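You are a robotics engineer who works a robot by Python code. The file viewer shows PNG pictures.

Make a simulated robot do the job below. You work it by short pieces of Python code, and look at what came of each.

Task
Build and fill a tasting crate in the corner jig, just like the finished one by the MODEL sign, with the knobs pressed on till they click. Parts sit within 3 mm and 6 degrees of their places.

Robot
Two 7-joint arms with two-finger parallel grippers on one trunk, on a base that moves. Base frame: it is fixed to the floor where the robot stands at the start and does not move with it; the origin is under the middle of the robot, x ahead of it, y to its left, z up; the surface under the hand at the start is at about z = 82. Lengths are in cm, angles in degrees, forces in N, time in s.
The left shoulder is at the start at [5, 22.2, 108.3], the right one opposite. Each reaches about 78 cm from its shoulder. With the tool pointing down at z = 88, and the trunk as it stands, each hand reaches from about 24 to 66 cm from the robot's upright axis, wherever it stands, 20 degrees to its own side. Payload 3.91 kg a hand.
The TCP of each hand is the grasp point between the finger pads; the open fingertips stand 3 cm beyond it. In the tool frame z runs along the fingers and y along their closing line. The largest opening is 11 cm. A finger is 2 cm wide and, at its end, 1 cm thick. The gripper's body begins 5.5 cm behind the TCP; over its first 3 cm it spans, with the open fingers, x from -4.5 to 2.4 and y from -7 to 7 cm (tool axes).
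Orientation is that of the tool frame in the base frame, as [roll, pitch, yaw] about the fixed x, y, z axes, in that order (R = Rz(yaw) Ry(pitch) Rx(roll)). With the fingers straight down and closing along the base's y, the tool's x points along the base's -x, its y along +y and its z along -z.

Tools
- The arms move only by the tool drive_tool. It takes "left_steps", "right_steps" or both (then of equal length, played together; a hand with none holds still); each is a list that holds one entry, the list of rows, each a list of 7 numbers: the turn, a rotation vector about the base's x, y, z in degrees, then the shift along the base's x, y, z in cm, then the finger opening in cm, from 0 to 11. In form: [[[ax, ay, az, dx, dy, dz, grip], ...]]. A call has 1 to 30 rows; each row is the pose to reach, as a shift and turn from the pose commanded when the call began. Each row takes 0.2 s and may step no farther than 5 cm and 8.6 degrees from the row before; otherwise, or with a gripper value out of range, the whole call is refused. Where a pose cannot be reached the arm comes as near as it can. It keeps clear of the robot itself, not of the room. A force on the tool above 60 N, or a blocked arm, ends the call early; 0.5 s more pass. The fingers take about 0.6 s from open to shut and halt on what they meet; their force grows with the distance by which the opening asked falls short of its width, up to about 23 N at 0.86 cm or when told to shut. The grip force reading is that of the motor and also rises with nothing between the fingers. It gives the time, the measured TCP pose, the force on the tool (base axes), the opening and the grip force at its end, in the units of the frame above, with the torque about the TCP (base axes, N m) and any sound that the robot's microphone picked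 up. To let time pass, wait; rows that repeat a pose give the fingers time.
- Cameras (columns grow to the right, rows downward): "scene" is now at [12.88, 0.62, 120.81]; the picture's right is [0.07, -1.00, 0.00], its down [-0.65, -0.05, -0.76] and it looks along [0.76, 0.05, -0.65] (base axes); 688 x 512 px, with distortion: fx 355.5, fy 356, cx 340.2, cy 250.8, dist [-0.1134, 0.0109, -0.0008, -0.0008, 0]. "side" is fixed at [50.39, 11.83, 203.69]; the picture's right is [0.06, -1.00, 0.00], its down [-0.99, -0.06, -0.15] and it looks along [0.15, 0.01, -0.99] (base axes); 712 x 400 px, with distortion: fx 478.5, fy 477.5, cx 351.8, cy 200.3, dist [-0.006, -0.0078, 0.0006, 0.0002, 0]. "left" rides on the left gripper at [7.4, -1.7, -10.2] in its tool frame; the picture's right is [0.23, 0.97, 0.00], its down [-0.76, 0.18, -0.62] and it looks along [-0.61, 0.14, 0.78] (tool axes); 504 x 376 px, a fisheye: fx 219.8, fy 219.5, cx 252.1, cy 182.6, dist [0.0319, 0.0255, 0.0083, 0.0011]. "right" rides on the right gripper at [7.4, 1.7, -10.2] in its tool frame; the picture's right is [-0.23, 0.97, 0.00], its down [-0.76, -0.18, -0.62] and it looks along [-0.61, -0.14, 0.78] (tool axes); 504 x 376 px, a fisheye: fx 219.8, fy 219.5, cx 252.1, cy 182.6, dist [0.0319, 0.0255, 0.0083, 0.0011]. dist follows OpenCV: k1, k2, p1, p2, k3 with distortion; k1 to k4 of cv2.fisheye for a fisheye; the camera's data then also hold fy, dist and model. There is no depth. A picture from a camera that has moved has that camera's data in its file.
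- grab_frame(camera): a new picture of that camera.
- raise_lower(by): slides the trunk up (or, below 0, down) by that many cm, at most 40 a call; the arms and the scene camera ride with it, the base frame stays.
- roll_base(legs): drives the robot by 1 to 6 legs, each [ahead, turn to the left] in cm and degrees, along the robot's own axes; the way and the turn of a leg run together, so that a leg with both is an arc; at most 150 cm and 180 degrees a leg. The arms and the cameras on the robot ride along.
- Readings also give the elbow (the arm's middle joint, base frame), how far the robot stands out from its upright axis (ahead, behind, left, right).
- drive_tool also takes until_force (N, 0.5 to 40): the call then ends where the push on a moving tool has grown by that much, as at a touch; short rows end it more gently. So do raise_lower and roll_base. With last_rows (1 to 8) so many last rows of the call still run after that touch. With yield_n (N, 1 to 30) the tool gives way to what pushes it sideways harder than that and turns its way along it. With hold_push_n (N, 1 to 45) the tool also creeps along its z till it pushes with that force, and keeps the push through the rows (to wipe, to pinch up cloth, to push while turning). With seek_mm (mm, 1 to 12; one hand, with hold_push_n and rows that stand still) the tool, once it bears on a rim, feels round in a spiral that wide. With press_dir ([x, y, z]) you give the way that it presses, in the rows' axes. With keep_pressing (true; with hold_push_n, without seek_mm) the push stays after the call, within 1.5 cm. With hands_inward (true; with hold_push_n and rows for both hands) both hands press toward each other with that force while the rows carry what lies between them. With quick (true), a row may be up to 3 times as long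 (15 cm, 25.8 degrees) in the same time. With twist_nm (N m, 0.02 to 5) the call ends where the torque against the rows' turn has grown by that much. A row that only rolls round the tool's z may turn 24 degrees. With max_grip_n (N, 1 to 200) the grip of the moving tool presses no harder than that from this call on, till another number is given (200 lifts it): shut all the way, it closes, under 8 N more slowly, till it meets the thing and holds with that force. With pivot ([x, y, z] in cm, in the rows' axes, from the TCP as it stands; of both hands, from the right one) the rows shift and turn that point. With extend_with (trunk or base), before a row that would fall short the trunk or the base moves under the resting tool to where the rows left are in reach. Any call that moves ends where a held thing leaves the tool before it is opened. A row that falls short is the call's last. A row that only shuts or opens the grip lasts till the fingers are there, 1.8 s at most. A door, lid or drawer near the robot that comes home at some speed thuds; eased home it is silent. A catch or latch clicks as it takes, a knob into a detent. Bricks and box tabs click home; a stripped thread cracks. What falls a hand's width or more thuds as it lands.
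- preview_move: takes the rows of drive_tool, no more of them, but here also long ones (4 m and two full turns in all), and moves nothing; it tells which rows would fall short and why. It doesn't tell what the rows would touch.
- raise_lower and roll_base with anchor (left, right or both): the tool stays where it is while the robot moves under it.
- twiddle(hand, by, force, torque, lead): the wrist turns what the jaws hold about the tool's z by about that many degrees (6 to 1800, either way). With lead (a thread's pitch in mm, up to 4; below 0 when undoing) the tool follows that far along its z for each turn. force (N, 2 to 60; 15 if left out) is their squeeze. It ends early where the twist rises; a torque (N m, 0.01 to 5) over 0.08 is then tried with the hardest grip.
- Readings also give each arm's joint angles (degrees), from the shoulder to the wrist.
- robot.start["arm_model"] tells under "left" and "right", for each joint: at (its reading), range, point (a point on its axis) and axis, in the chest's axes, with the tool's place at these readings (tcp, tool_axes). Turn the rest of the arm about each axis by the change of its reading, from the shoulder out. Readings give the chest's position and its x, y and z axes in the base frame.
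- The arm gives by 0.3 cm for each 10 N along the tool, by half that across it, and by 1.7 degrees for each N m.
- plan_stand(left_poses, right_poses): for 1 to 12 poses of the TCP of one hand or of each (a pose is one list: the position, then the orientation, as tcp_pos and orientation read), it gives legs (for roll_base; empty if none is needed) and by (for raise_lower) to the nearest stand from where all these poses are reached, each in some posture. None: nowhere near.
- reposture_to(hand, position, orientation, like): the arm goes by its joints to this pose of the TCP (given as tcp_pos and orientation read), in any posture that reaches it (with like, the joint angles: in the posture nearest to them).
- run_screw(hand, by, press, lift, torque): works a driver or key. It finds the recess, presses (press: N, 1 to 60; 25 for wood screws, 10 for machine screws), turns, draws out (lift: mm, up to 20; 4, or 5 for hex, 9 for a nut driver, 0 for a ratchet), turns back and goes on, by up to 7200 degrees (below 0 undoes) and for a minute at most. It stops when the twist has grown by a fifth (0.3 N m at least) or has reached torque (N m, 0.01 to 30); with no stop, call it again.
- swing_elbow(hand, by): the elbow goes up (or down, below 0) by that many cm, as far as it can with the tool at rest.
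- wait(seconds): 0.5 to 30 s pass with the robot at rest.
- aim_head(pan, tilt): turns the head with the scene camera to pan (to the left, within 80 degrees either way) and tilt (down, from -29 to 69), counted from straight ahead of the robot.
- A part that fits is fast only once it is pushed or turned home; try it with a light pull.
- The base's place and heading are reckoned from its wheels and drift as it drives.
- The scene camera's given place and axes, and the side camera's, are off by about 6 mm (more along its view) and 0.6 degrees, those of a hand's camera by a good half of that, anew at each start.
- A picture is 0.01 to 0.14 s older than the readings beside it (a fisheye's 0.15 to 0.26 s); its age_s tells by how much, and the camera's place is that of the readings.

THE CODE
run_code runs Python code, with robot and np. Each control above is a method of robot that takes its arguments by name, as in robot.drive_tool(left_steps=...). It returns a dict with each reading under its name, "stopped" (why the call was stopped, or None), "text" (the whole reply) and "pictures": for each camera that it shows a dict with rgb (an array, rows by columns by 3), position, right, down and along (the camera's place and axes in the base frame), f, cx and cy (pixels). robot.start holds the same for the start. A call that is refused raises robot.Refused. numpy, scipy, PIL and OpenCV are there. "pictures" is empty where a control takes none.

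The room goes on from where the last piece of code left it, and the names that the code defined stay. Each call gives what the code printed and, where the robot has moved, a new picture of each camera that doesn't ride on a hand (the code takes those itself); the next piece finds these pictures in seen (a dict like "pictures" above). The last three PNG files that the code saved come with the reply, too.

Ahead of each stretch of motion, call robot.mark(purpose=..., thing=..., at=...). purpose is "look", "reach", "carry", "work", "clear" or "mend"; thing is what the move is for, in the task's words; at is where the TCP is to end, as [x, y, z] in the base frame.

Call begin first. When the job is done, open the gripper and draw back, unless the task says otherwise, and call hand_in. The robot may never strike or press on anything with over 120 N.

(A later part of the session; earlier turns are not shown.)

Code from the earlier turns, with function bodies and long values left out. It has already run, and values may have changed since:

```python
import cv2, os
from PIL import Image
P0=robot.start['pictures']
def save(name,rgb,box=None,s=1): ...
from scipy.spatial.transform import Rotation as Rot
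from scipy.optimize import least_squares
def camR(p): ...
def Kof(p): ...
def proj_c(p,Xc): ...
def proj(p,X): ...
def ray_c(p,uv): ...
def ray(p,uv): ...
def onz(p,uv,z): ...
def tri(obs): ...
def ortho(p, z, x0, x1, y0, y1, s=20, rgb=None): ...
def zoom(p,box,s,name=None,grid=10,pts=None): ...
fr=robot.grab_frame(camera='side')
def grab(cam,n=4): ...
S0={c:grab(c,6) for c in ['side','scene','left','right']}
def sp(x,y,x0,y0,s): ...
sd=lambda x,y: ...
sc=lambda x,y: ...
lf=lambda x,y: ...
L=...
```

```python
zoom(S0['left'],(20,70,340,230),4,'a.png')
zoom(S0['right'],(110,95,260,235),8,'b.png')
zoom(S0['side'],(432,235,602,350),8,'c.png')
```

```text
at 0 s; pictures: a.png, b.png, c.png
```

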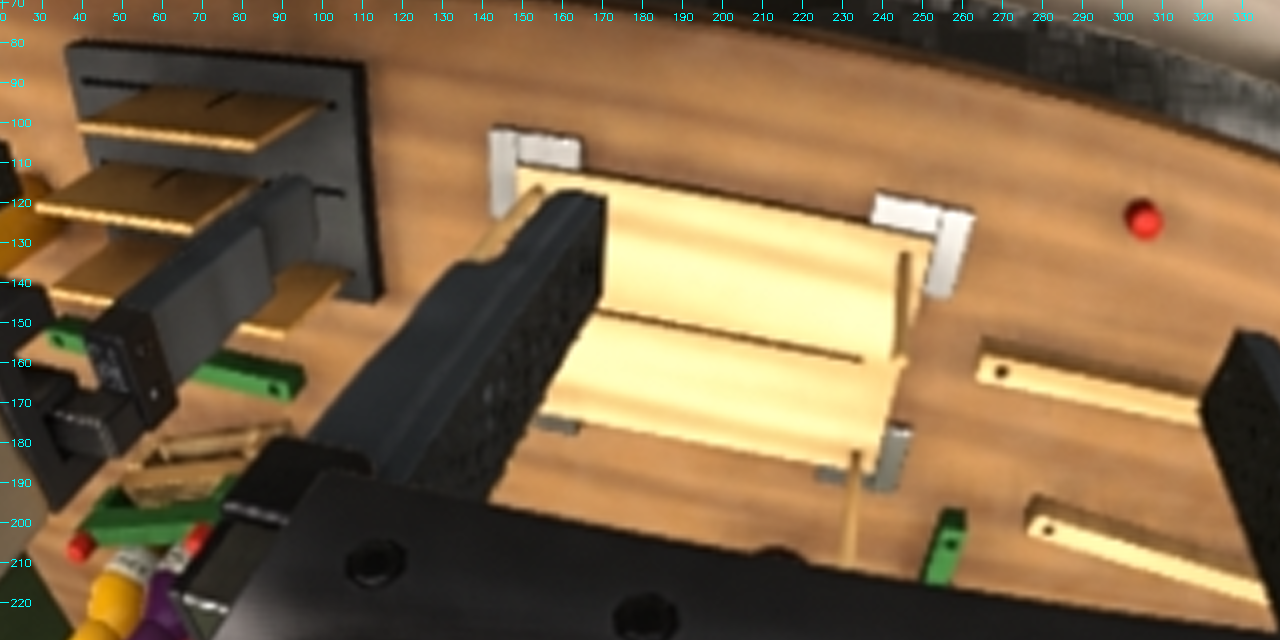

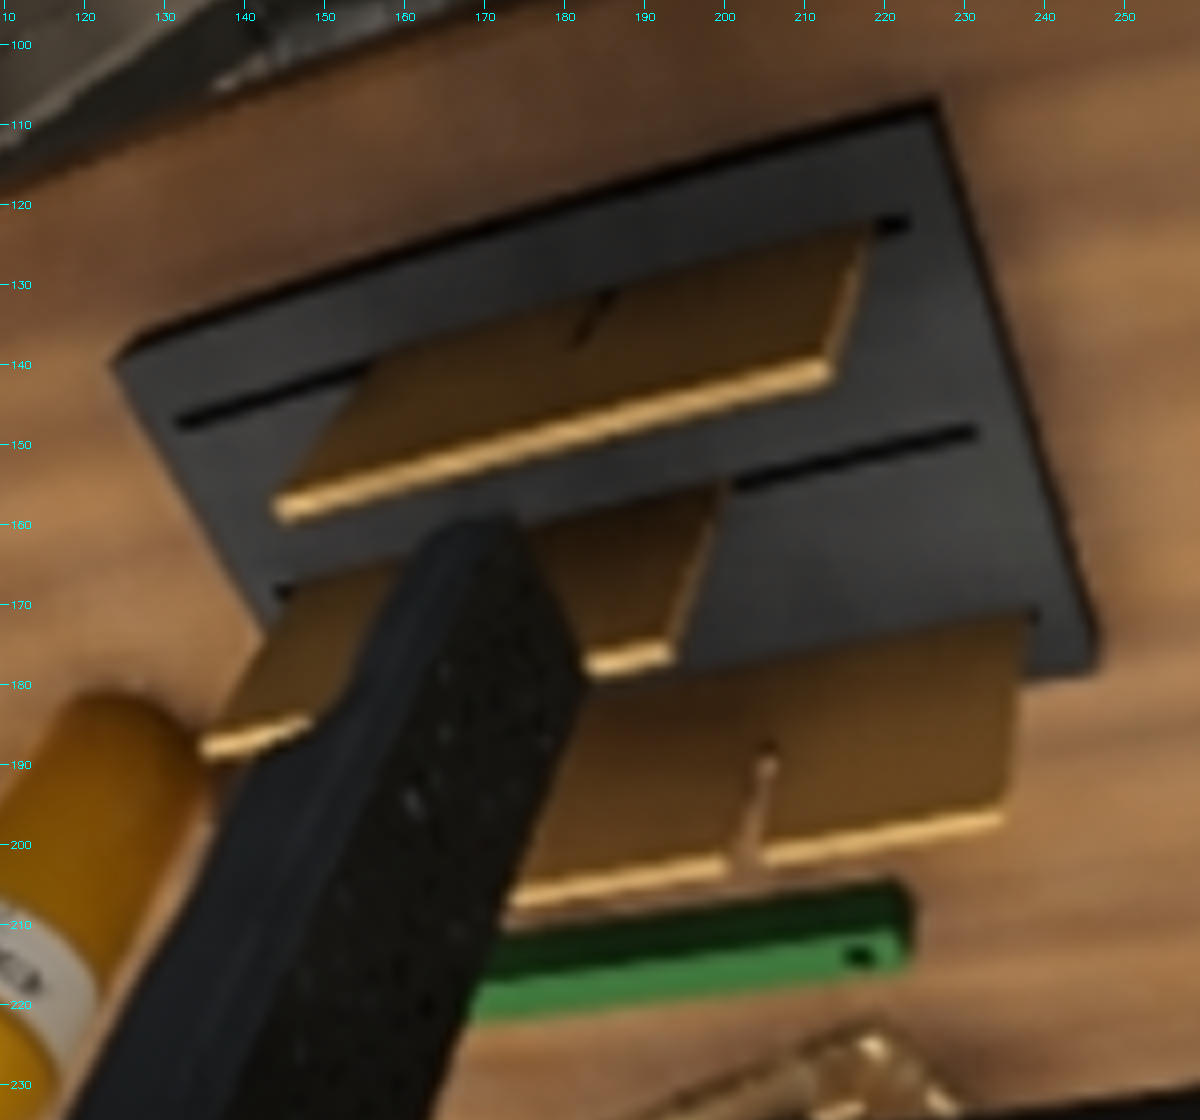

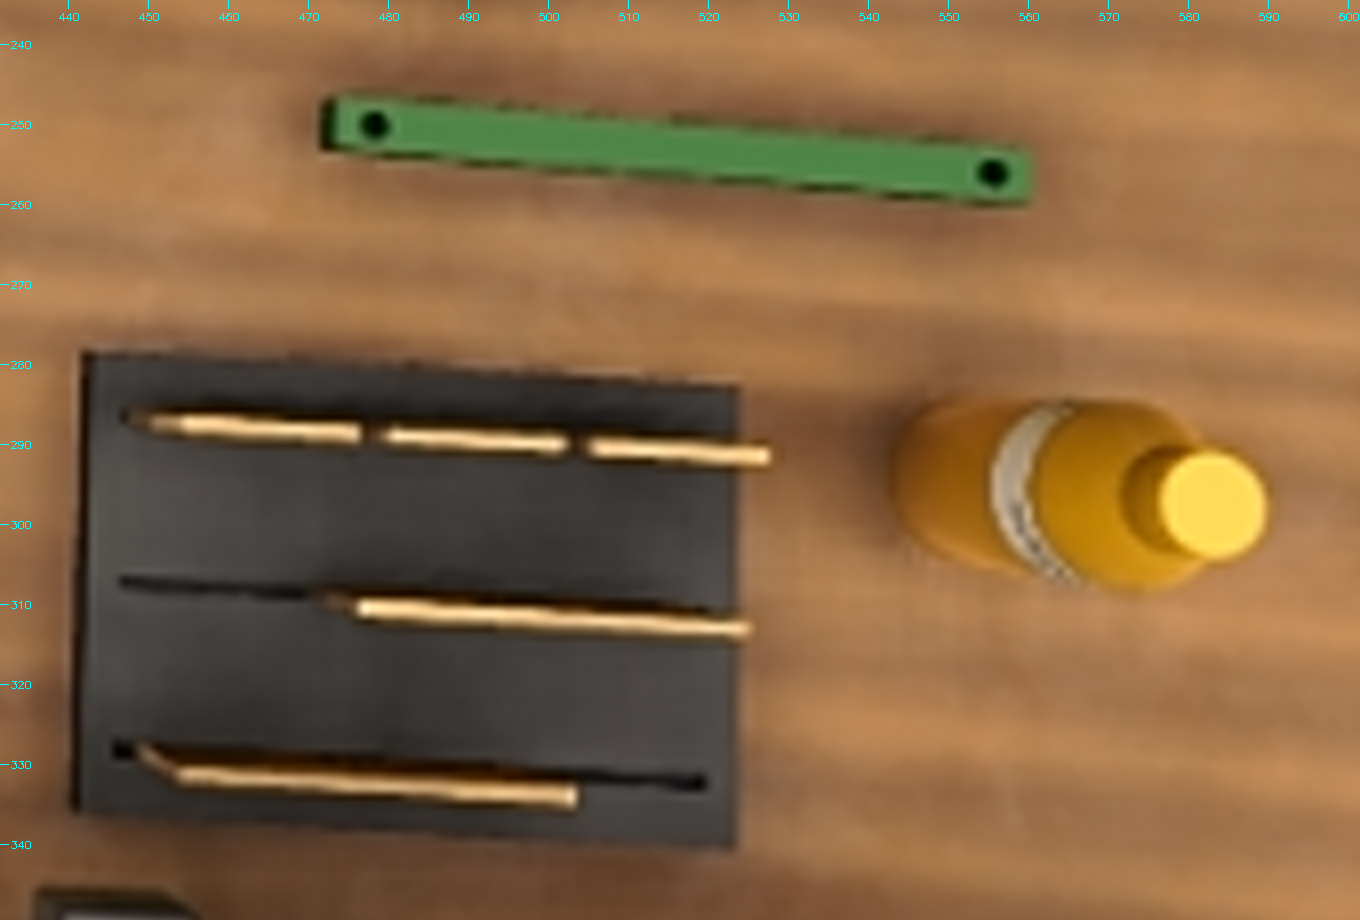

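```python
def blob(p,uv,r=3.0,dark=True):
    # sub-pixel centre of a dark spot
    g=p['rgb'].astype(float)[:,:,1]
    u,v=uv
    for _ in range(5):
        ys,xs=np.mgrid[int(v-r-1):int(v+r+2),int(u-r-1):int(u+r+2)]
        m=np.hypot(xs-u,ys-v)<=r; a=g[ys,xs]
        lo=a[m].min(); hi=np.percentile(a[m],75); w=np.clip((lo+0.7*(hi-lo))-a,0,None)*m
        u,v=(w*xs).sum()/w.sum(),(w*ys).sum()/w.sum()
    return np.array([u,v])
def redc(p,uv,r=8):
    im=p['rgb'].astype(float); u,v=uv
    ys,xs=np.mgrid[int(v-r):int(v+r+1),int(u-r):int(u+r+1)]
    a=im[ys,xs]; q=a[...,1]/(a[...,0]+1); w=np.clip((0.5-q)/0.2,0,1)
    return np.array([(w*xs).sum()/w.sum(),(w*ys).sum()/w.sum()])
V={'side0':dict(cam='side',p=S0['side']),'scene0':dict(cam='scene',p=S0['scene']),'left0':dict(cam='left',p=S0['left']),'right0':dict(cam='right',p=S0['right'])}
OBS=[]
def add(view,name,uv,sig=0.5,f=None,r=None):
    uv=np.array(uv,float)
    if f=='b': uv=blob(V[view]['p'],uv,r or 2.6)
    if f=='r': uv=redc(V[view]['p'],uv,r or 8)
    OBS.append((view,name,uv,sig))
zs=lambda x,y: sp(x,y,300,232,10); zc=lambda x,y: sp(x,y,190,195,6); zr=lambda x,y: sp(x,y,270,70,6)
zl=lambda x,y: sp(x,y,20,70,4); zr2=lambda x,y: sp(x,y,110,95,8); zs2=lambda x,y: sp(x,y,432,235,8); zc2=lambda x,y: sp(x,y,400,130,4)
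for n,xy in dict(SW1a=(333,809),SW1b=(547,821),LW1a=(162,578),LW1b=(459,642),LG1a=(106,353),LG1b=(400,405),SG1a=(553,607),SG1b=(569,401),LW2a=(115,88),LW2b=(398,157),SW2a=(934,393),SW2b=(866,204),SG2a=(965,120),SG2b=(1167,138)).items(): add('side0',n,sd(*xy),0.25,'b')
add('side0','LG2a',zs2(375,125),.25,'b'); add('side0','LG2b',zs2(993,173),.25,'b')
for n,xy in dict(SW1a=(334,543),SW1b=(575,561),LW1a=(285,374),LW1b=(544,419),SG1a=(653,397),SG1b=(722,278),LG1a=(338,257),SW2a=(1069,279),SW2b=(1009,190)).items(): add('scene0',n,sc(*xy),0.4)
add('scene0','LG2a',zc2(344,497),.4); add('scene0','LG2b',zc2(791,526),.4)
for n,xy in dict(SW1a=(1239,335),LW1b=(1017,609),LW1a=(1324,594),SG1a=(882,689),LG1b=(1003,852),LG1a=(1273,803)).items(): add('right0',n,zr(*xy),0.3)
add('right0','LG2a',zr2(859,957),.3)
for n,xy in dict(SW1b=(1001,372),LW1b=(1047,529),SG1a=(951,544),LG2a=(274,389),LG2b=(60,340)).items(): add('left0',n,zl(*xy),0.4)
for n,o in dict(K1=[('side0',sd(459,977)),('scene0',sc(399,737)),('left0',lf(765,312)),('right0',lf(1131,197))],K2=[('side0',sd(194,482)),('scene0',sc(358,335)),('right0',zr(1235,689))],K3=[('side0',sd(898,509)),('scene0',sc(1032,357))],K4=[('side0',sd(600,308)),('scene0',sc(769,248))]).items():
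    for v,uv in o: add(v,n,uv,.4,'r',10 if n=='K1' else 7)
# pegs (foot centres, tips), base corners, groove ends
for v,f,d in [('side0',zs,dict(pFLb=(254,214),pFRb=(1020,255),pNLb=(219,751),pNRb=(996,793),pFLt=(228,198),pFRt=(1060,240),pNLt=(183,780),pNRt=(1042,829),gL=(270,484),gR=(973,522))),
 ('scene0',zc,dict(pFLb=(361,375),pNLb=(209,762),pNRb=(1068,826),pFLt=(301,70),pNLt=(105,443),pNRt=(1098,503),gL=(326,553),gR=(1039,598),cNL=(140,799),cNR=(1126,870),cFL=(332,346))),
 ('right0',zr,dict(pNLb=(791,242),pNRb=(164,338),pFRb=(207,701),pNLt=(1000,397),pNRt=(238,520),gL=(741,437),gR=(217,528),cNL=(825,198),cNR=(113,306),cFR=(174,730))),
 ('left0',zl,dict(pNLb=(906,257),pFLb=(856,455),pNLt=(899,362),gL=(863,360),cNL=(934,240),cNR=(517,168)))]:
    for n,xy in d.items(): add(v,n,f(*xy),.5)
# dividers: top corners
for v,f,d in [('side0',zs2,dict(DLa=(182,423),DLb=(770,456),D2a=(357,607),D2b=(750,629),D1a=(178,774),D1b=(577,796),r2L=(119,582),r1R=(707,783),r1L=(112,749))),
 ('scene0',zc2,dict(DLa=(250,531),DLb=(745,554),D2a=(446,665),D2b=(792,680),D1a=(321,790),D1b=(709,802),r2L=(217,779),r1R=(791,923),r1L=(241,909))),
 ('right0',zr2,dict(DLa=(1002,818),D2a=(671,653),D2b=(201,749),D1a=(830,369),D1b=(276,511),r2L=(977,432),r1R=(176,425),r1L=(910,222))),
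 ('left0',zl,dict(DLa=(283,333),D2a=(192,229),D2b=(36,206),D1a=(254,147),D1b=(78,126),r2L=(345,192),r1R=(81,80),r1L=(338,106)))]:
    for n,xy in d.items(): add(v,n,f(*xy),.6)
CAL={c:np.zeros(6) for c in ['side','scene','left','right']}
def corr(p,c,extra=None):
    R=camR(p); q=dict(p); R2=R@Rot.from_rotvec(np.radians(c[:3])).as_matrix()
    q['position']=p['position']+R@c[3:]; q['right'],q['down'],q['along']=R2.T; return q
PRI={'side':np.array([.4]*3+[.4,.4,.7]),'scene':np.array([.4]*3+[.4,.4,.7]),'left':np.array([.25]*3+[.22,.22,.35]),'right':np.array([.25]*3+[.22,.22,.35])}
def BA0():
    names=sorted({o[1] for o in OBS}); X0={}
    for n in names:
        o=[(V[v]['p'],uv) for v,m,uv,s in OBS if m==n]
        X0[n]=tri(o)[0] if len(o)>1 else onz(o[0][0],o[0][1],84)[0]
    cams=list(CAL); ix={n:i for i,n in enumerate(names)}
    def res(x,show=False):
        C={c:x[6*i:6*i+6] for i,c in enumerate(cams)}; X=x[24:-4].reshape(-1,3); zs_,zb,zt,zk=x[-4:]
        r=[C[c]/PRI[c] for c in cams]
        for v in V:
            q=corr(V[v]['p'],C[V[v]['cam']]); o=[a for a in OBS if a[0]==v]
            e=proj(q,X[[ix[a[1]] for a in o]])-np.array([a[2] for a in o]); r.append((e/np.array([a[3] for a in o])[:,None]).ravel())
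            if show: print(v,np.sqrt((e**2).mean()).round(2),[(a[1],k.round(1)) for a,k in zip(o,e) if abs(k).max()>1])
        for n in names:
            z=X[ix[n],2]
            if n[:2] in('SW','LW','SG','LG'): r.append([(z-zs_)/.02])
            if n[0] in 'cg' or (n[0]=='p' and n[-1]=='b'): r.append([(z-zb)/.03])
            if n[0]=='p' and n[-1]=='t': r.append([(z-zt)/.02]); r.append((X[ix[n],:2]-X[ix[n[:-1]+'b'],:2])/.03)
            if n[0]=='K': r.append([(z-zk)/.03])
        return np.concatenate(r)
    x0=np.r_[np.zeros(24),np.array([X0[n] for n in names]).ravel(),84,83,93,83]
    s=least_squares(res,x0,loss='soft_l1',f_scale=2); res(s.x,True)
    for i,c in enumerate(cams): CAL[c]=s.x[6*i:6*i+6]
    return {n:s.x[24:-4].reshape(-1,3)[ix[n]] for n in names}
W=BA0(); np.set_printoptions(precision=2,suppress=True,linewidth=160)
print(CAL)
for n in W: print(n,W[n])
for n in ['LW1','LW2','LG1','LG2','SW1','SW2','SG1','SG2']:
    d=W[n+'b']-W[n+'a']; print(n,(W[n+'a']+W[n+'b'])/2,np.linalg.norm(d).round(2),np.degrees(np.arctan2(d[1],d[0])).round(1))
```

```text
side0 0.13 []
scene0 0.18 []
left0 0.17 []
right0 0.18 []
{'side': array([-0.16,  0.06,  0.21,  0.13,  0.01,  0.18]), 'scene': array([ 0.3 ,  0.03, -0.37, -0.51, -0.14,  0.19]), 'left': array([-0.22,  0.17, -0.19,  0.03,  0.23, -0.03]), 'right': array([-0.04, -0.11,  0.05, -0.22, -0.2 ,  0.06])}
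D1a [ 38.23 -12.75  89.39]
D1b [ 38.22 -24.25  89.41]
D2a [ 43.25 -17.79  89.39]
D2b [ 43.2  -29.28  89.37]
DLa [ 48.22 -12.45  90.09]
DLb [ 48.23 -29.57  90.12]
K1 [36.85 29.97 82.53]
K2 [66.7  49.37 82.53]
K3 [67.39  4.33 82.53]
K4 [79.54 24.17 82.53]
LG1a [74.55 55.34 83.92]
LG1b [72.19 36.29 83.92]
LG2a [ 57.62 -19.52  83.92]
LG2b [ 57.19 -38.76  83.93]
LW1a [60.37 50.32 83.92]
LW1b [57.3  31.33 83.92]
LW2a [92.22 56.63 83.92]
LW2b [88.52 37.84 83.92]
SG1a [59.89 25.7  83.92]
SG1b [73.05 25.57 83.92]
SG2a [93.08  1.15 83.92]
SG2b [ 92.49 -12.04  83.92]
SW1a [46.67 38.35 83.93]
SW1b [46.66 25.14 83.93]
SW2a [74.76  2.38 83.92]
SW2b [87.07  7.34 83.93]
cFL [56.03 19.87 82.94]
cFR [55.96 -1.8  82.94]
cNL [40.48 19.92 82.94]
cNR [40.52 -1.77 82.94]
gL [48.28 17.83 82.94]
gR [48.25  0.3  82.94]
pFLb [54.91 18.68 82.94]
pFLt [54.91 18.68 92.71]
pFRb [54.94 -0.56 82.94]
pFRt [54.94 -0.55 92.71]
pNLb [41.71 18.74 82.94]
pNLt [41.72 18.74 92.71]
pNRb [41.64 -0.54 82.94]
pNRt [41.64 -0.55 92.71]
r1L [ 38.25 -11.96  83.35]
r1R [ 38.17 -30.01  83.45]
r2L [ 43.21 -11.99  83.42]
LW1 [58.83 40.82 83.92] 19.24 -99.2
LW2 [90.37 47.24 83.92] 19.15 -101.1
LG1 [73.37 45.81 83.92] 19.2 -97.1
LG2 [ 57.41 -29.14  83.92] 19.24 -91.3
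SW1 [46.67 31.74 83.93] 13.21 -90.0
SW2 [80.91  4.86 83.92] 13.27 21.9
SG1 [66.47 25.63 83.92] 13.16 -0.6
SG2 [92.79 -5.45 83.92] 13.2 -92.5
at 0 s; pictures: none, as the robot has not moved
```

```python
def cal(p,c): return corr(p,CAL[c])
qs=cal(S0['side'],'side'); qc=cal(S0['scene'],'scene'); qr=cal(S0['right'],'right'); ql=cal(S0['left'],'left')
za=lambda x,y: sp(x,y,420,60,5)
print('P1 top',tri([(qs,sd(718,466)),(qc,sc(831,111))]))
print('P2 top',tri([(qs,sd(724,278)),(qc,sc(864,45))]))
print('Y1 top',tri([(qs,sd(130,836)),(qc,sc(44,322))]))
print('Y2 top',tri([(qs,zs2(1213,504)),(qc,zc2(1113,380))]))
zt=97.3
for n,uv in dict(P1=sd(718,466),P2=sd(724,278),Y1=sd(130,836),Y2=zs2(1213,504),R1=za(123,374),R2=za(441,135)).items(): print(n,onz(qs,uv,zt))
for n,uv in dict(mY1=za(395,451),mP1=za(523,415),mR1=za(438,577),mR2=za(567,541),mP2=za(483,704),mY2=za(612,666)).items(): print(n,onz(qs,uv,zt+1.2))
print('model knob',tri([(qs,za(386,821)),(qc,zc2(412,240))]))
for n,uv in dict(a=za(257,437),b=za(520,362),c=za(386,821),d=za(653,743)).items(): print(n,onz(qs,uv,92.9))
print('table corners',onz(qs,[(78,330),(642,362),(114,67),(633,93)],81.7))
print('sign',onz(qs,[sd(361,264),sd(544,272)],82.5),tri([(qs,sd(556,197)),(qc,sc(742,119))]))
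for y in [(47,90.4,90),(-5.5,92.8,90)]:
    pass
r=robot.plan_stand(left_poses=[[90.4,47.2,85.3,180,0,170+90],[48.3,9,100,180,0,90]]); print(r['text'])
r=robot.plan_stand(right_poses=[[92.8,-5.5,85.3,180,0,90]]); print(r['text'])
r=robot.plan_stand(right_poses=[[92.8,-5.5,85.3,180,0,-90]]); print(r['text'])
r=robot.plan_stand(left_poses=[[90.4,47.2,85.3,180,0,80]],right_poses=[[92.8,-5.5,85.3,180,0,-90],[93,-22,99,180,0,180]]); print(r['text'])
zoom(S0['scene'],(420,150,570,260),8,'a.png')
zoom(S0['left'],(20,165,110,260),11,'b.png')
save('c.png',ortho(qs,83.9,25,105,-70,85,8))
```

```text
P1 top (array([67.1 , 15.33, 98.27]), [array([ 0.2, -0. ]), array([-0.3,  0. ])])
P2 top (array([77.93, 15.63, 98.12]), [array([ 0.2, -0. ]), array([-0.2,  0. ])])
Y1 top (array([45.1 , 46.01, 98.13]), [array([ 0.1, -0.1]), array([-0.3,  0.1])])
Y2 top (array([ 47.77, -38.5 ,  98.38]), [array([-0.2, -0.1]), array([0.4, 0. ])])
P1 [[67.24 15.42 97.3 ]]
P2 [[78.13 15.71 97.3 ]]
Y1 [[45.03 46.31 97.3 ]]
Y2 [[ 47.72 -39.05  97.3 ]]
R1 [[82.9  -7.82 97.3 ]]
R2 [[ 95.26 -22.35  97.3 ]]
mY1 [[ 79.6  -19.95  98.5 ]]
mP1 [[ 81.61 -25.74  98.5 ]]
mR1 [[ 73.89 -21.92  98.5 ]]
mR2 [[ 75.86 -27.71  98.5 ]]
mP2 [[ 68.23 -23.95  98.5 ]]
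mY2 [[ 70.26 -29.7   98.5 ]]
model knob (array([ 63.46, -21.43,  92.61]), [array([-0.1, -0. ]), array([ 0.1, -0. ])])
a [[ 81.49 -15.07  92.9 ]]
b [[ 85.89 -27.59  92.9 ]]
c [[ 63.42 -21.36  92.9 ]]
d [[ 67.76 -33.8   92.9 ]]
table corners [[ 32.59  78.72  81.7 ]
 [ 32.45 -60.8   81.7 ]
 [101.74  78.65  81.7 ]
 [101.97 -60.92  81.7 ]]
sign [[81.66 39.92 82.5 ]
 [81.76 27.98 82.5 ]] (array([84.53, 26.5 , 90.27]), [array([ 0.2, -0. ]), array([-0.2,  0. ])])
legs: None
by: None
legs: None
by: None
legs: None
by: None
legs: None
by: None
at 0 s; pictures: scene, side, a.png, b.png, c.png
```

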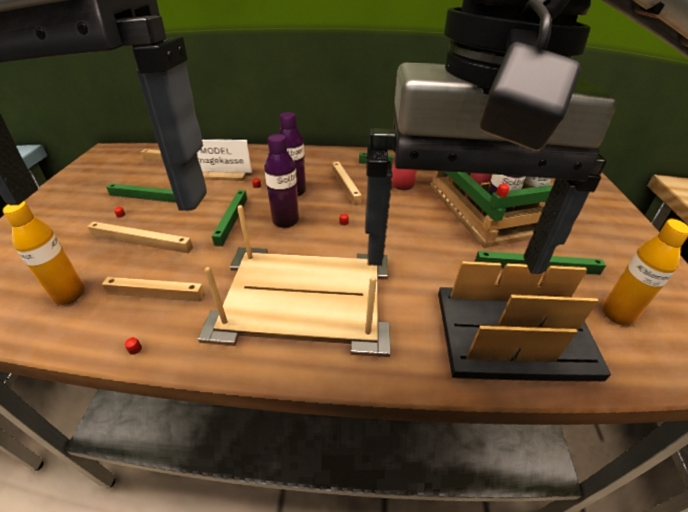

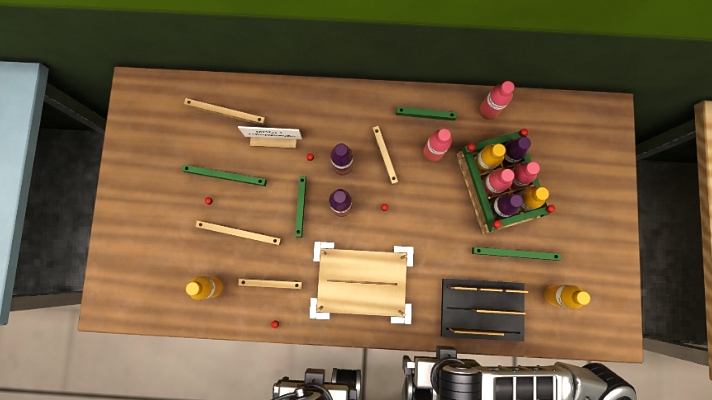

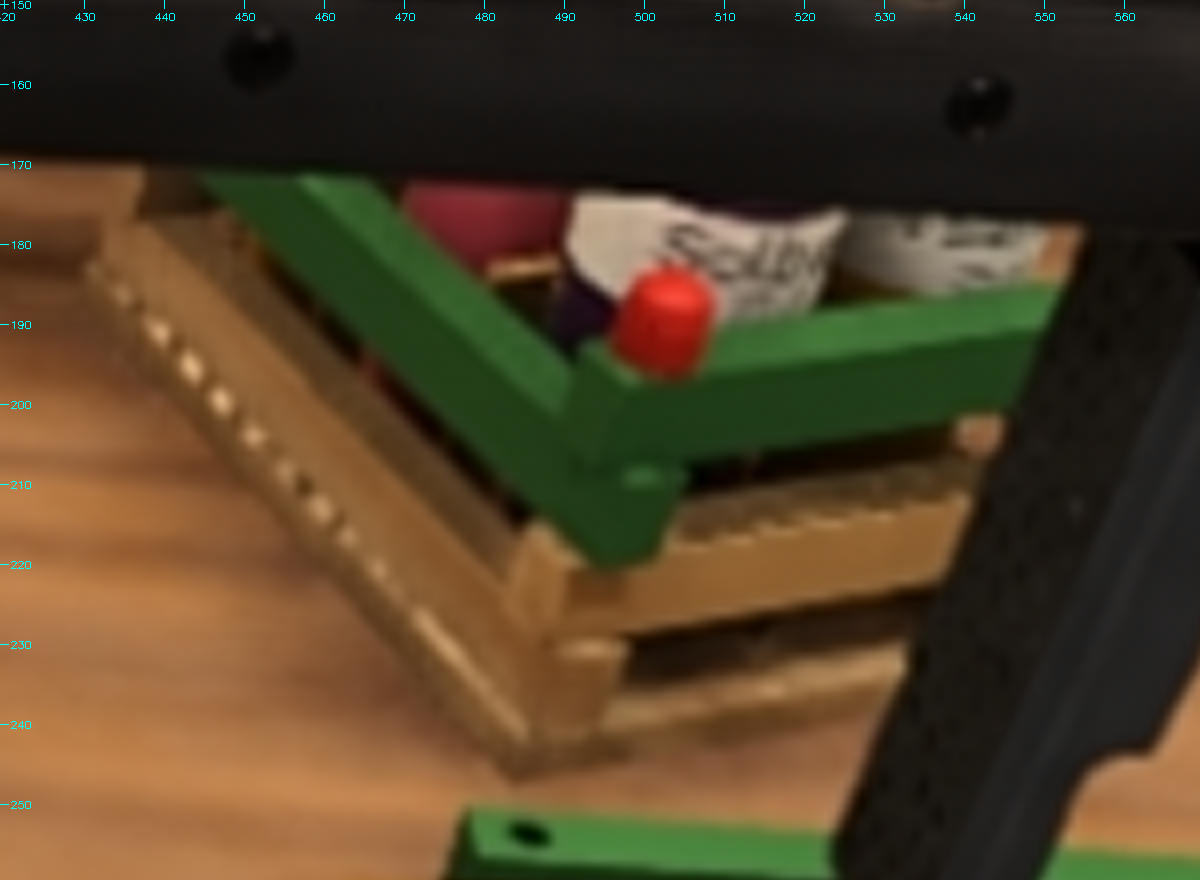

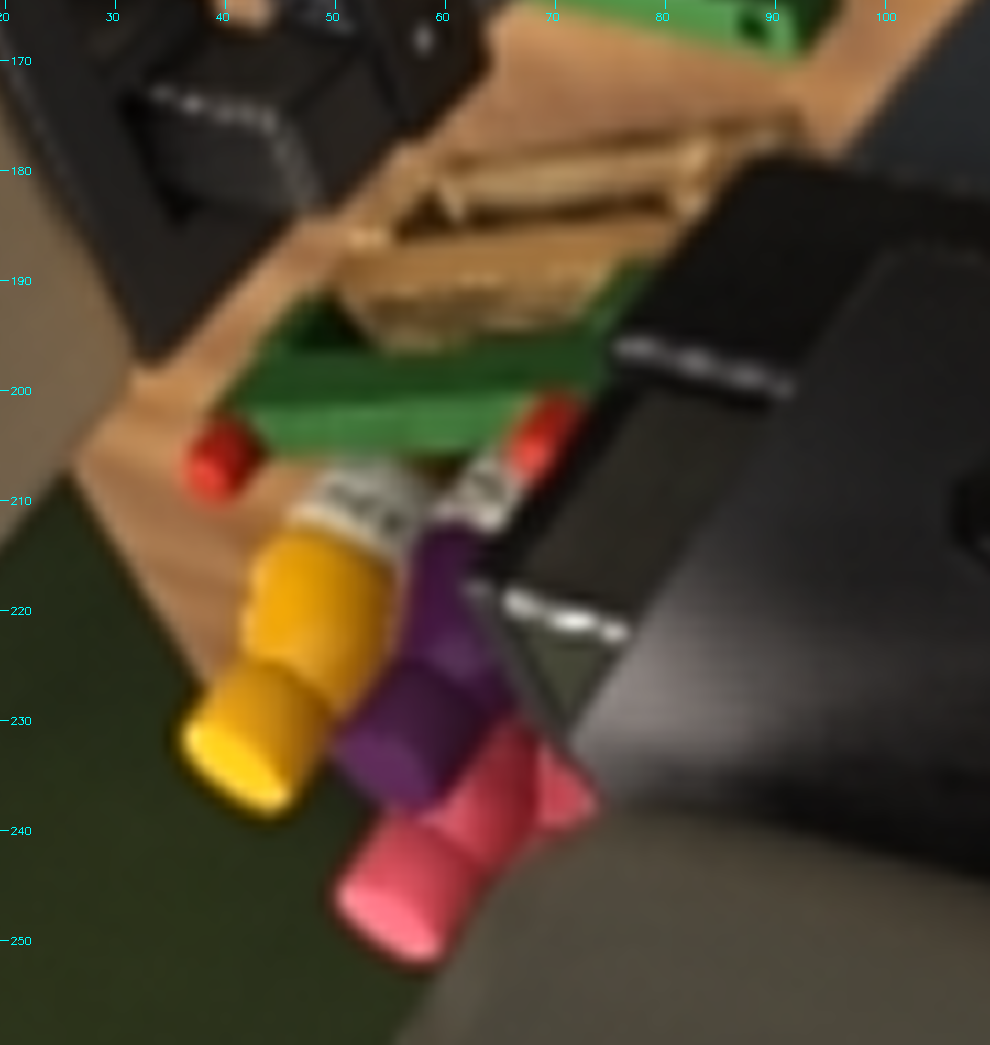

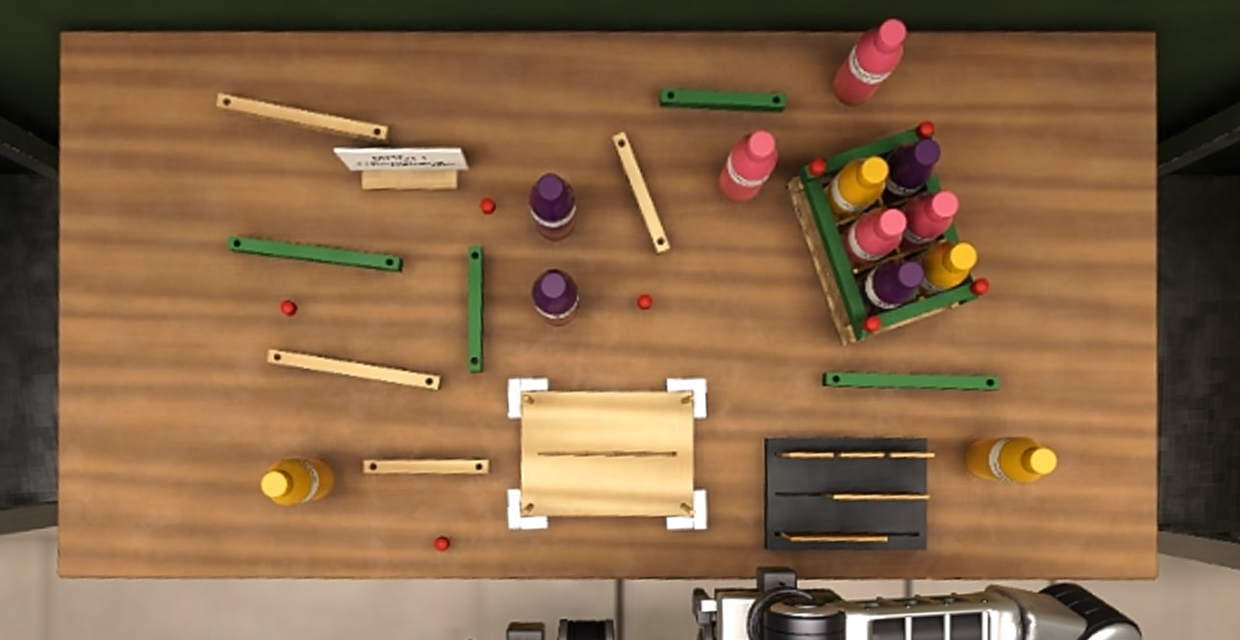

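```python
for x in [66,70,74,78,82,86,90]:
    r=robot.plan_stand(left_poses=[[x,25,85.3,180,0,180]]); print(x,r['text'].replace('\n','; '))
print('wheels',tri([(ql,lf(612,25)),(qr,lf(750,-15))]),tri([(ql,lf(435,0)),(qr,lf(545,15))]))
print(onz(ql,[lf(612,55),lf(435,25)],4),onz(qr,[lf(545,48)],4))
print('shelf',onz(qc,[(66,443),(575,490),(100,391)],20))
print('shelf tri',tri([(qc,(68,445)),(ql,lf(905,258))]))
r=robot.preview_move(left_steps=[[[0,0,-90,60.8,30,-27.7,5]]]); print(r['text'])
r=robot.preview_move(right_steps=[[[0,0,90,59,0.5,-20.7,5]]]); print(r['text'])
```

```text
66 legs: [[0.0, -90.0], [-7.5, 0.0], [0.0, 30.0]]; by: 0.0
70 legs: [[0.0, -90.0], [-15.0, 0.0], [0.0, 30.0]]; by: 0.0
74 legs: [[0.0, -90.0], [-15.0, 0.0], [0.0, 30.0]]; by: 0.0
78 legs: None; by: None
82 legs: None; by: None
86 legs: None; by: None
90 legs: None; by: None
wheels (array([16.66, 11.52, 44.09]), [array([-0.2,  2.5]), array([-0.8, -2.7])]) (array([ 15.98, -12.16,  43.79]), [array([-0.1, -0.8]), array([0.5, 0.7])])
[[ 18.46  10.68   4.  ]
 [ 18.17 -25.15   4.  ]] [[ 16.01 -18.25   4.  ]]
shelf [[ 40.54  81.31  20.  ]
 [ 39.84 -59.31  20.  ]
 [ 57.8   79.52  20.  ]]
shelf tri (array([36.19, 67.74, 35.78]), [array([ 1.4, -1. ]), array([ 0.7, -0.5])])
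left hand would fall short: row 1 (row 1: the arm is stretched; short by 34.3 cm and 42.0 degrees; no clear posture reaches the last pose from here; it does with the base 45.0 cm ahead and 0.0 to the left; with extend_with the robot looks for a place from which the rows are in reach)
right hand would fall short: row 1 (row 1: joint 7 at its end (1 is at the shoulder); short by 38.1 cm and 54.0 degrees; no clear posture reaches the last pose from here; it does with the base 45.0 cm ahead and 0.0 to the left; with extend_with the robot looks for a place from which the rows are in reach)
at 0 s; pictures: scene, side
```

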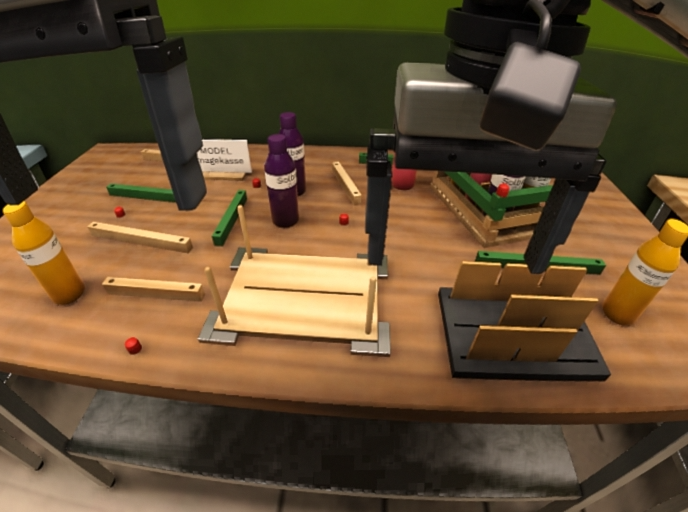

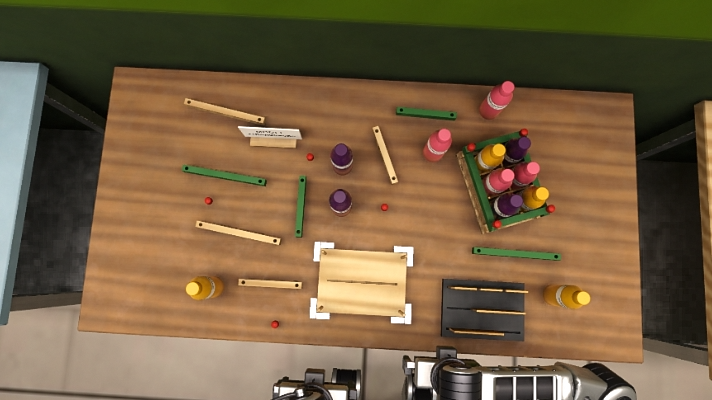

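```python
zoom(S0['left'],(20,0,420,130),3.3,'a.png',20)
zoom(S0['right'],(60,0,500,140),3,'b.png',20)
zoom(S0['side'],(250,330,660,400),3.3,'c.png',20)
```

```text
at 0 s; pictures: a.png, b.png, c.png
```

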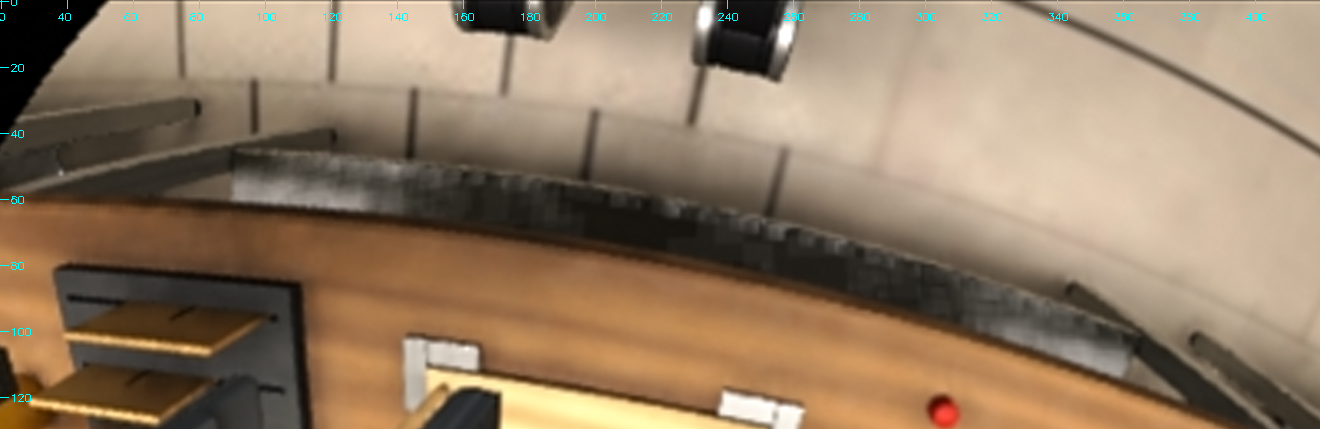

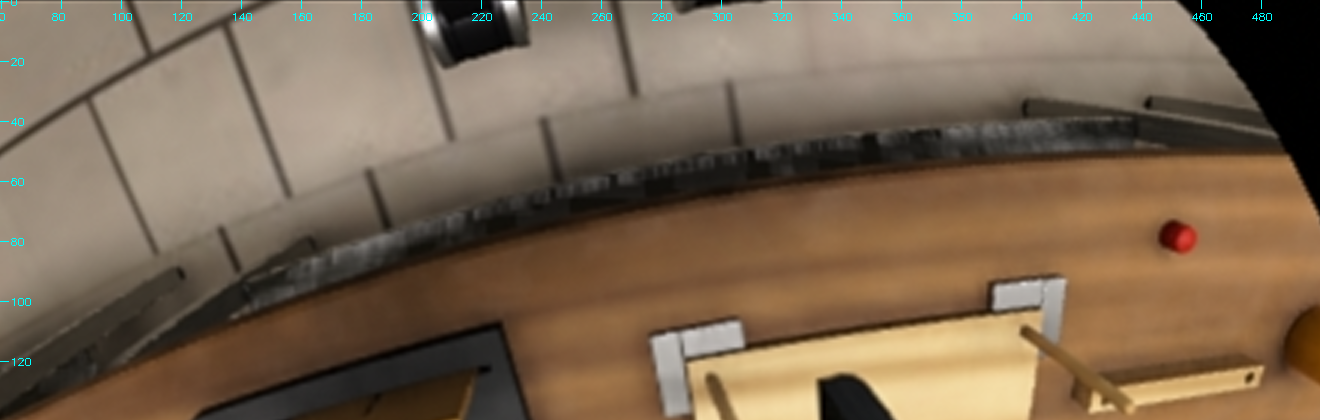

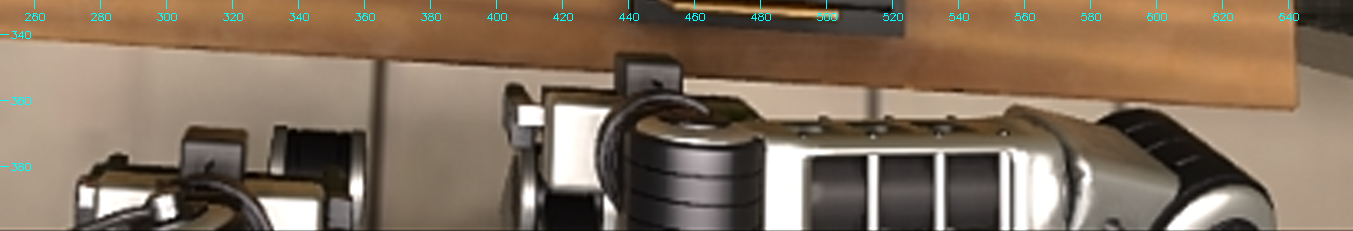

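```python
print('knee L',tri([(qs,(346,368.5)),(ql,(243,21))]))
print('knee R',tri([(qr,(220,16)),(ql,(173,10))]))
print('shelf R',tri([(ql,(90,45.5)),(qr,(141,96)),(qc,(575,490))]))
print('shelf L',tri([(ql,(363,102)),(qr,(437,39)),(qc,(68,445))]))
print('feet',onz(ql,[(120,40),(344,87)],0),onz(qr,[(163,80),(402,35)],0))
AM=robot.start['arm_model']
def fk(hand,q,full=False):
    m=AM[hand]; R=np.eye(3); t=np.zeros(3); pts=[]; axs=[]
    for i in range(7):
        p=np.array(m['point'][i]); a=np.array(m['axis'][i]); a=a/np.linalg.norm(a)
        pts.append(R@p+t); axs.append(R@a)
        th=np.radians(q[i]-m['at'][i]); K=np.array([[0,-a[2],a[1]],[a[2],0,-a[0]],[-a[1],a[0],0]])
        Ri=np.eye(3)+np.sin(th)*K+(1-np.cos(th))*K@K
        t=R@(p-Ri@p)+t; R=R@Ri
    P=R@np.array(m['tcp'])+t; T=R@np.array(m['tool_axes']).T
    return (P,T,np.array(pts),np.array(axs)) if full else (P,T)
def ik(hand,P,T,q0,it=60,mid=0.02,margin=2):
    rg=np.array(AM[hand]['range']); lo=rg[:,0]+margin; hi=rg[:,1]-margin; q=np.array(q0,float)
    for k in range(it):
        p,R,pts,axs=fk(hand,q,True)
        e=np.r_[(P-p)/20,Rot.from_matrix(T@R.T).as_rotvec()]
        if np.abs(e).max()<2e-4: break
        J=np.r_[np.cross(axs,p-pts).T/20,axs.T]
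        free=np.ones(7)
        for _ in range(3):
            Jf=J*free; dq=np.degrees(Jf.T@np.linalg.solve(Jf@Jf.T+2e-3*np.eye(6),e))
            bad=((q<=lo+1e-6)&(dq<0))|((q>=hi-1e-6)&(dq>0))
            if not bad.any(): break
            free[bad]=0
        dq*=min(1,15/max(1e-9,np.abs(dq).max())); q=np.clip(q+dq,lo,hi)
    p,R=fk(hand,q)
    return q,np.linalg.norm(P-p),np.degrees(Rot.from_matrix(T@R.T).magnitude())
def Rz(a): return Rot.from_euler('z',a,degrees=True).as_matrix()
def Rx(a): return Rot.from_euler('x',a,degrees=True).as_matrix()
def Ry(a): return Rot.from_euler('y',a,degrees=True).as_matrix()
def down(yaw): return Rz(yaw)@Rx(180)
def eul(o): return Rot.from_euler('xyz',o,degrees=True).as_matrix()
def toeul(R): return Rot.from_matrix(R).as_euler('xyz',degrees=True)
ch=np.array([0.03,0.04,108.32])
for h in ['left','right']:
    print(h,fk(h,AM[h]['at'])[0]+ch)
    for bx in [0,10,18]:
      for P in [(41.7,9,84.5+2),(54.9,9,86.5),(48.3,18.7,88.5),(48.3,-.5,88.5)]:
        out=[]
        for yaw in range(0,360,30):
            q=np.array(AM[h]['at']); ok=True
            for y in np.linspace(180,yaw,8): q,e,a=ik(h,np.array(P)-ch-[bx,0,0],down(y),q)
            out.append(('%d'%yaw) if e<.1 and a<.5 else '-')
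        print(h,bx,P,out)
```

```text
knee L (array([19.55, 11.76, 42.31]), [array([0.3, 0.1]), array([0.2, 0.1])])
knee R (array([ 19.18, -12.44,  42.46]), [array([0.8, 1.2]), array([-0.2, -1.2])])
shelf R (array([ 35.92, -51.41,  34.43]), [array([-0.2,  1. ]), array([ 1.4, -1.3]), array([3.1, 0.3])])
shelf L (array([36.04, 68.88, 34.04]), [array([-0. , -0.4]), array([1., 1.]), array([0.8, 1.5])])
feet [[ 36.58 -56.54   0.  ]
 [ 37.06  73.57  -0.  ]] [[ 36.52 -56.01   0.  ]
 [ 36.92  74.34  -0.  ]]
left [ 29.64  17.05 113.08]
left 0 (41.7, 9, 86.5) ['0', '30', '60', '90', '120', '150', '180', '210', '240', '270', '-', '-']
left 0 (54.9, 9, 86.5) ['0', '30', '60', '90', '120', '150', '180', '210', '240', '270', '300', '-']
left 0 (48.3, 18.7, 88.5) ['0', '30', '60', '90', '120', '150', '180', '210', '240', '270', '300', '-']
left 0 (48.3, -0.5, 88.5) ['0', '30', '60', '90', '120', '150', '180', '210', '240', '270', '300', '-']
left 10 (41.7, 9, 86.5) ['0', '30', '60', '90', '120', '150', '180', '210', '240', '270', '-', '-']
left 10 (54.9, 9, 86.5) ['0', '30', '60', '90', '120', '150', '180', '210', '240', '270', '-', '-']
left 10 (48.3, 18.7, 88.5) ['0', '30', '60', '90', '120', '150', '180', '210', '240', '270', '-', '-']
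left 10 (48.3, -0.5, 88.5) ['0', '30', '60', '90', '120', '150', '180', '210', '240', '270', '-', '-']
left 18 (41.7, 9, 86.5) ['0', '30', '60', '90', '120', '150', '180', '210', '240', '270', '-', '-']
left 18 (54.9, 9, 86.5) ['0', '30', '60', '90', '120', '150', '180', '210', '240', '270', '-', '-']
left 18 (48.3, 18.7, 88.5) ['0', '30', '60', '90', '120', '150', '180', '210', '240', '270', '-', '-']
left 18 (48.3, -0.5, 88.5) ['0', '30', '60', '90', '120', '150', '180', '210', '240', '270', '-', '-']
right [ 33.66  -5.92 106.16]
right 0 (41.7, 9, 86.5) ['0', '30', '60', '90', '120', '150', '180', '210', '240', '-', '-', '-']
right 0 (54.9, 9, 86.5) ['-', '-', '-', '-', '-', '-', '-', '-', '-', '-', '-', '-']
right 0 (48.3, 18.7, 88.5) ['-', '-', '-', '-', '-', '-', '-', '-', '-', '-', '-', '-']
right 0 (48.3, -0.5, 88.5) ['0', '30', '60', '90', '120', '150', '180', '210', '-', '-', '-', '-']
right 10 (41.7, 9, 86.5) ['0', '30', '60', '90', '120', '150', '180', '210', '240', '270', '-', '-']
right 10 (54.9, 9, 86.5) ['0', '30', '60', '90', '120', '150', '180', '210', '240', '-', '-', '-']
right 10 (48.3, 18.7, 88.5) ['0', '30', '60', '90', '120', '150', '180', '210', '240', '-', '-', '-']
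right 10 (48.3, -0.5, 88.5) ['0', '30', '60', '90', '120', '150', '180', '210', '240', '-', '-', '-']
right 18 (41.7, 9, 86.5) ['0', '30', '60', '90', '120', '150', '180', '210', '240', '270', '-', '-']
right 18 (54.9, 9, 86.5) ['0', '30', '60', '90', '120', '150', '180', '210', '240', '-', '-', '-']
right 18 (48.3, 18.7, 88.5) ['0', '30', '60', '90', '120', '150', '180', '210', '240', '-', '-', '-']
right 18 (48.3, -0.5, 88.5) ['0', '30', '60', '90', '120', '150', '180', '210', '240', '270', '-', '-']
at 0 s; pictures: none, as the robot has not moved
```

```python
ST=dict(robot.start)
def upd(r):
    for k,v in r.items():
        if k not in('pictures',): ST[k]=v
    return r
def pos(h): return np.array(ST[h+'_tcp_pos'],float)
def ori(h): return eul(ST[h+'_orientation'])
GR={'left':11.,'right':11.}
def slerp(A,B,t): return Rot.from_rotvec(Rot.from_matrix(B@A.T).as_rotvec()*t).as_matrix()@A
def dense(h,wps,start=None):
    # wps: (pos,R or None,grip or None[,blend radius[,speed]])
    P=[pos(h) if start is None else start[0]]; R=[ori(h) if start is None else start[1]]; G=[GR[h]]; B=[0]; S=[1]
    for w in wps:
        P.append(np.array(w[0],float) if w[0] is not None else P[-1]); R.append(w[1] if w[1] is not None else R[-1]); G.append(w[2] if w[2] is not None else G[-1]); B.append(w[3] if len(w)>3 else 4); S.append(w[4] if len(w)>4 else 1)
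    n=len(P)-1; L=[max(np.linalg.norm(P[i+1]-P[i]),1e-6) for i in range(n)]
    def at(s):
        i=min(int(s),n-1); t=s-i; return P[i]+(P[i+1]-P[i])*t,slerp(R[i],R[i+1],t),G[i]+(G[i+1]-G[i])*t
    out=[]
    for i in range(n):
        a=min(.5,B[i]/L[i]) if i>0 else 0; b=min(.5,B[i+1]/L[i]) if i<n-1 else 0
        for t in np.linspace(a,1-b,30): out.append(at(i+t)+(S[i+1],))
        if i<n-1:
            a2=min(.5,B[i+1]/L[i+1]); A=at(i+1-b); M=at(i+1); C=at(i+1+a2)
            for t in np.linspace(0,1,20)[1:-1]:
                out.append(((1-t)**2*A[0]+2*t*(1-t)*M[0]+t*t*C[0],slerp(slerp(A[1],M[1],t),slerp(M[1],C[1],t),t),(1-t)**2*A[2]+2*t*(1-t)*M[2]+t*t*C[2],S[i+1]*(1-t)+S[i+2]*t))
    return out
def cost(D,v,w):
    c=[0]
    for a,b in zip(D[:-1],D[1:]):
        c.append(c[-1]+max(np.linalg.norm(b[0]-a[0])/(v*b[3]),np.degrees(Rot.from_matrix(b[1]@a[1].T).magnitude())/w,abs(b[2]-a[2])/3,1e-7))
    return np.array(c)
def sample(D,c,N,ramp=2.):
    k=np.arange(N)+.5; sp_=np.minimum(1,np.minimum(k/ramp,(N-k)/ramp)); s=np.cumsum(sp_)/sp_.sum()*c[-1]; out=[]
    for x in s:
        i=min(max(np.searchsorted(c,x),1),len(c)-1); t=np.clip((x-c[i-1])/(c[i]-c[i-1]),0,1); a,b=D[i-1],D[i]
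        out.append((a[0]+(b[0]-a[0])*t,slerp(a[1],b[1],t),a[2]+(b[2]-a[2])*t))
    return out
def plan(left=None,right=None,v=4.2,w=7.8):
    H={h:dense(h,x) for h,x in(('left',left),('right',right)) if x}
    C={h:cost(H[h],v,w) for h in H}; N=max(2,int(np.ceil(max(c[-1] for c in C.values())+2)))
    return {h:sample(H[h],C[h],N) for h in H}
def rows_of(h,poses,P0=None,R0=None):
    P0=pos(h) if P0 is None else P0; R0=ori(h) if R0 is None else R0
    return [[*map(float,np.degrees(Rot.from_matrix(R@R0.T).as_rotvec())),*map(float,p-P0),float(np.clip(g,0,11))] for p,R,g in poses]
def show(r,hs=('left','right')):
    print('t',r.get('t'),'stopped:',r.get('stopped'))
    for h in hs: print(' ',h,r[h+'_tcp_pos'],r[h+'_orientation'],'F',r[h+'_force'],'T',r[h+'_torque'],'w',r[h+'_width'],r[h+'_grip_force'],'q',r[h+'_joint angles'],'el',r[h+'_elbow'])
    known=('t:','left_','right_','trunk travel','robot x','stands out','chest','head pan')
    ex=[l for l in r['text'].split('\n') if not l.startswith(known)]
    if ex: print('  >>',' | '.join(ex))
def preview(left=None,right=None,**k):
    pl=plan(left,right,**k); N=len(next(iter(pl.values()))); idx=np.unique(np.linspace(0,N-1,min(N,30)).round().astype(int))
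    r=robot.preview_move(**{h+'_steps':[rows_of(h,[pl[h][i] for i in idx])] for h in pl}); print(N,'rows:',r['text']); return r
def go(left=None,right=None,v=4.2,w=7.8,quiet=False,**kw):
    pl=plan(left,right,v,w); N=len(next(iter(pl.values()))); nc=int(np.ceil(N/30)); cuts=np.linspace(0,N,nc+1).round().astype(int)
    ref={h:(pos(h),ori(h)) for h in pl}
    for a,b in zip(cuts[:-1],cuts[1:]):
        r=upd(robot.drive_tool(**{h+'_steps':[rows_of(h,pl[h][a:b],*ref[h])] for h in pl},**kw))
        for h in pl: ref[h]=pl[h][b-1][:2]; GR[h]=float(pl[h][b-1][2])
        if r['stopped']: break
    if not quiet or r['stopped']: show(r,list(pl))
    return r
def grip(h,g,n=1,**kw):
    r=upd(robot.drive_tool(**{h+'_steps':[[[0,0,0,0,0,0,g]]*n]},**kw)); GR[h]=g; show(r,[h]); return r
Lw=[((31,32,112),down(105),7)]; Rw=[((28,-25,113),down(165),7)]
r=preview(Lw,Rw)
robot.mark(purpose='look',thing='gap between robot and table, on the way to the long wooden slat',at=[31,32,112])
r=go(Lw,Rw); print(r['stands out'],r['chest position'],r['robot x, y, heading'])
A1=grab('left'); save('a.png',A1['rgb'],None,2.5)
```

```text
12 rows: every row is in reach
t 3.4 stopped: None
  left [30.83, 31.86, 111.91] [-179.8, -0.1, 105.4] F [0.4, -0.3, -0.7] T [-0.03, -0.01, -0.04] w 7.0 0.0 q [143.6, 70.4, -105.0, 113.0, 121.6, -115.5, -27.3] el [12.24, 49.54, 117.51]
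  right [27.9, -25.02, 113.05] [179.6, 0.0, 164.8] F [-0.6, 0.1, 0.6] T [-0.03, 0.01, -0.01] w 7.01 0.0 q [130.1, 63.4, -83.0, 119.5, -50.1, 115.5, -98.0] el [16.33, -47.91, 118.42]
  >> left joints allow a turn about the tool's z of: [140.0, -200.0] | right joints allow a turn about the tool's z of: [280.0, -70.0]
[37.0, 29.3, 56.2, 54.3] [0.01, 0.04, 108.58] [-0.03, -0.08, 0.1]
at 3 s; pictures: scene, side, a.png
```

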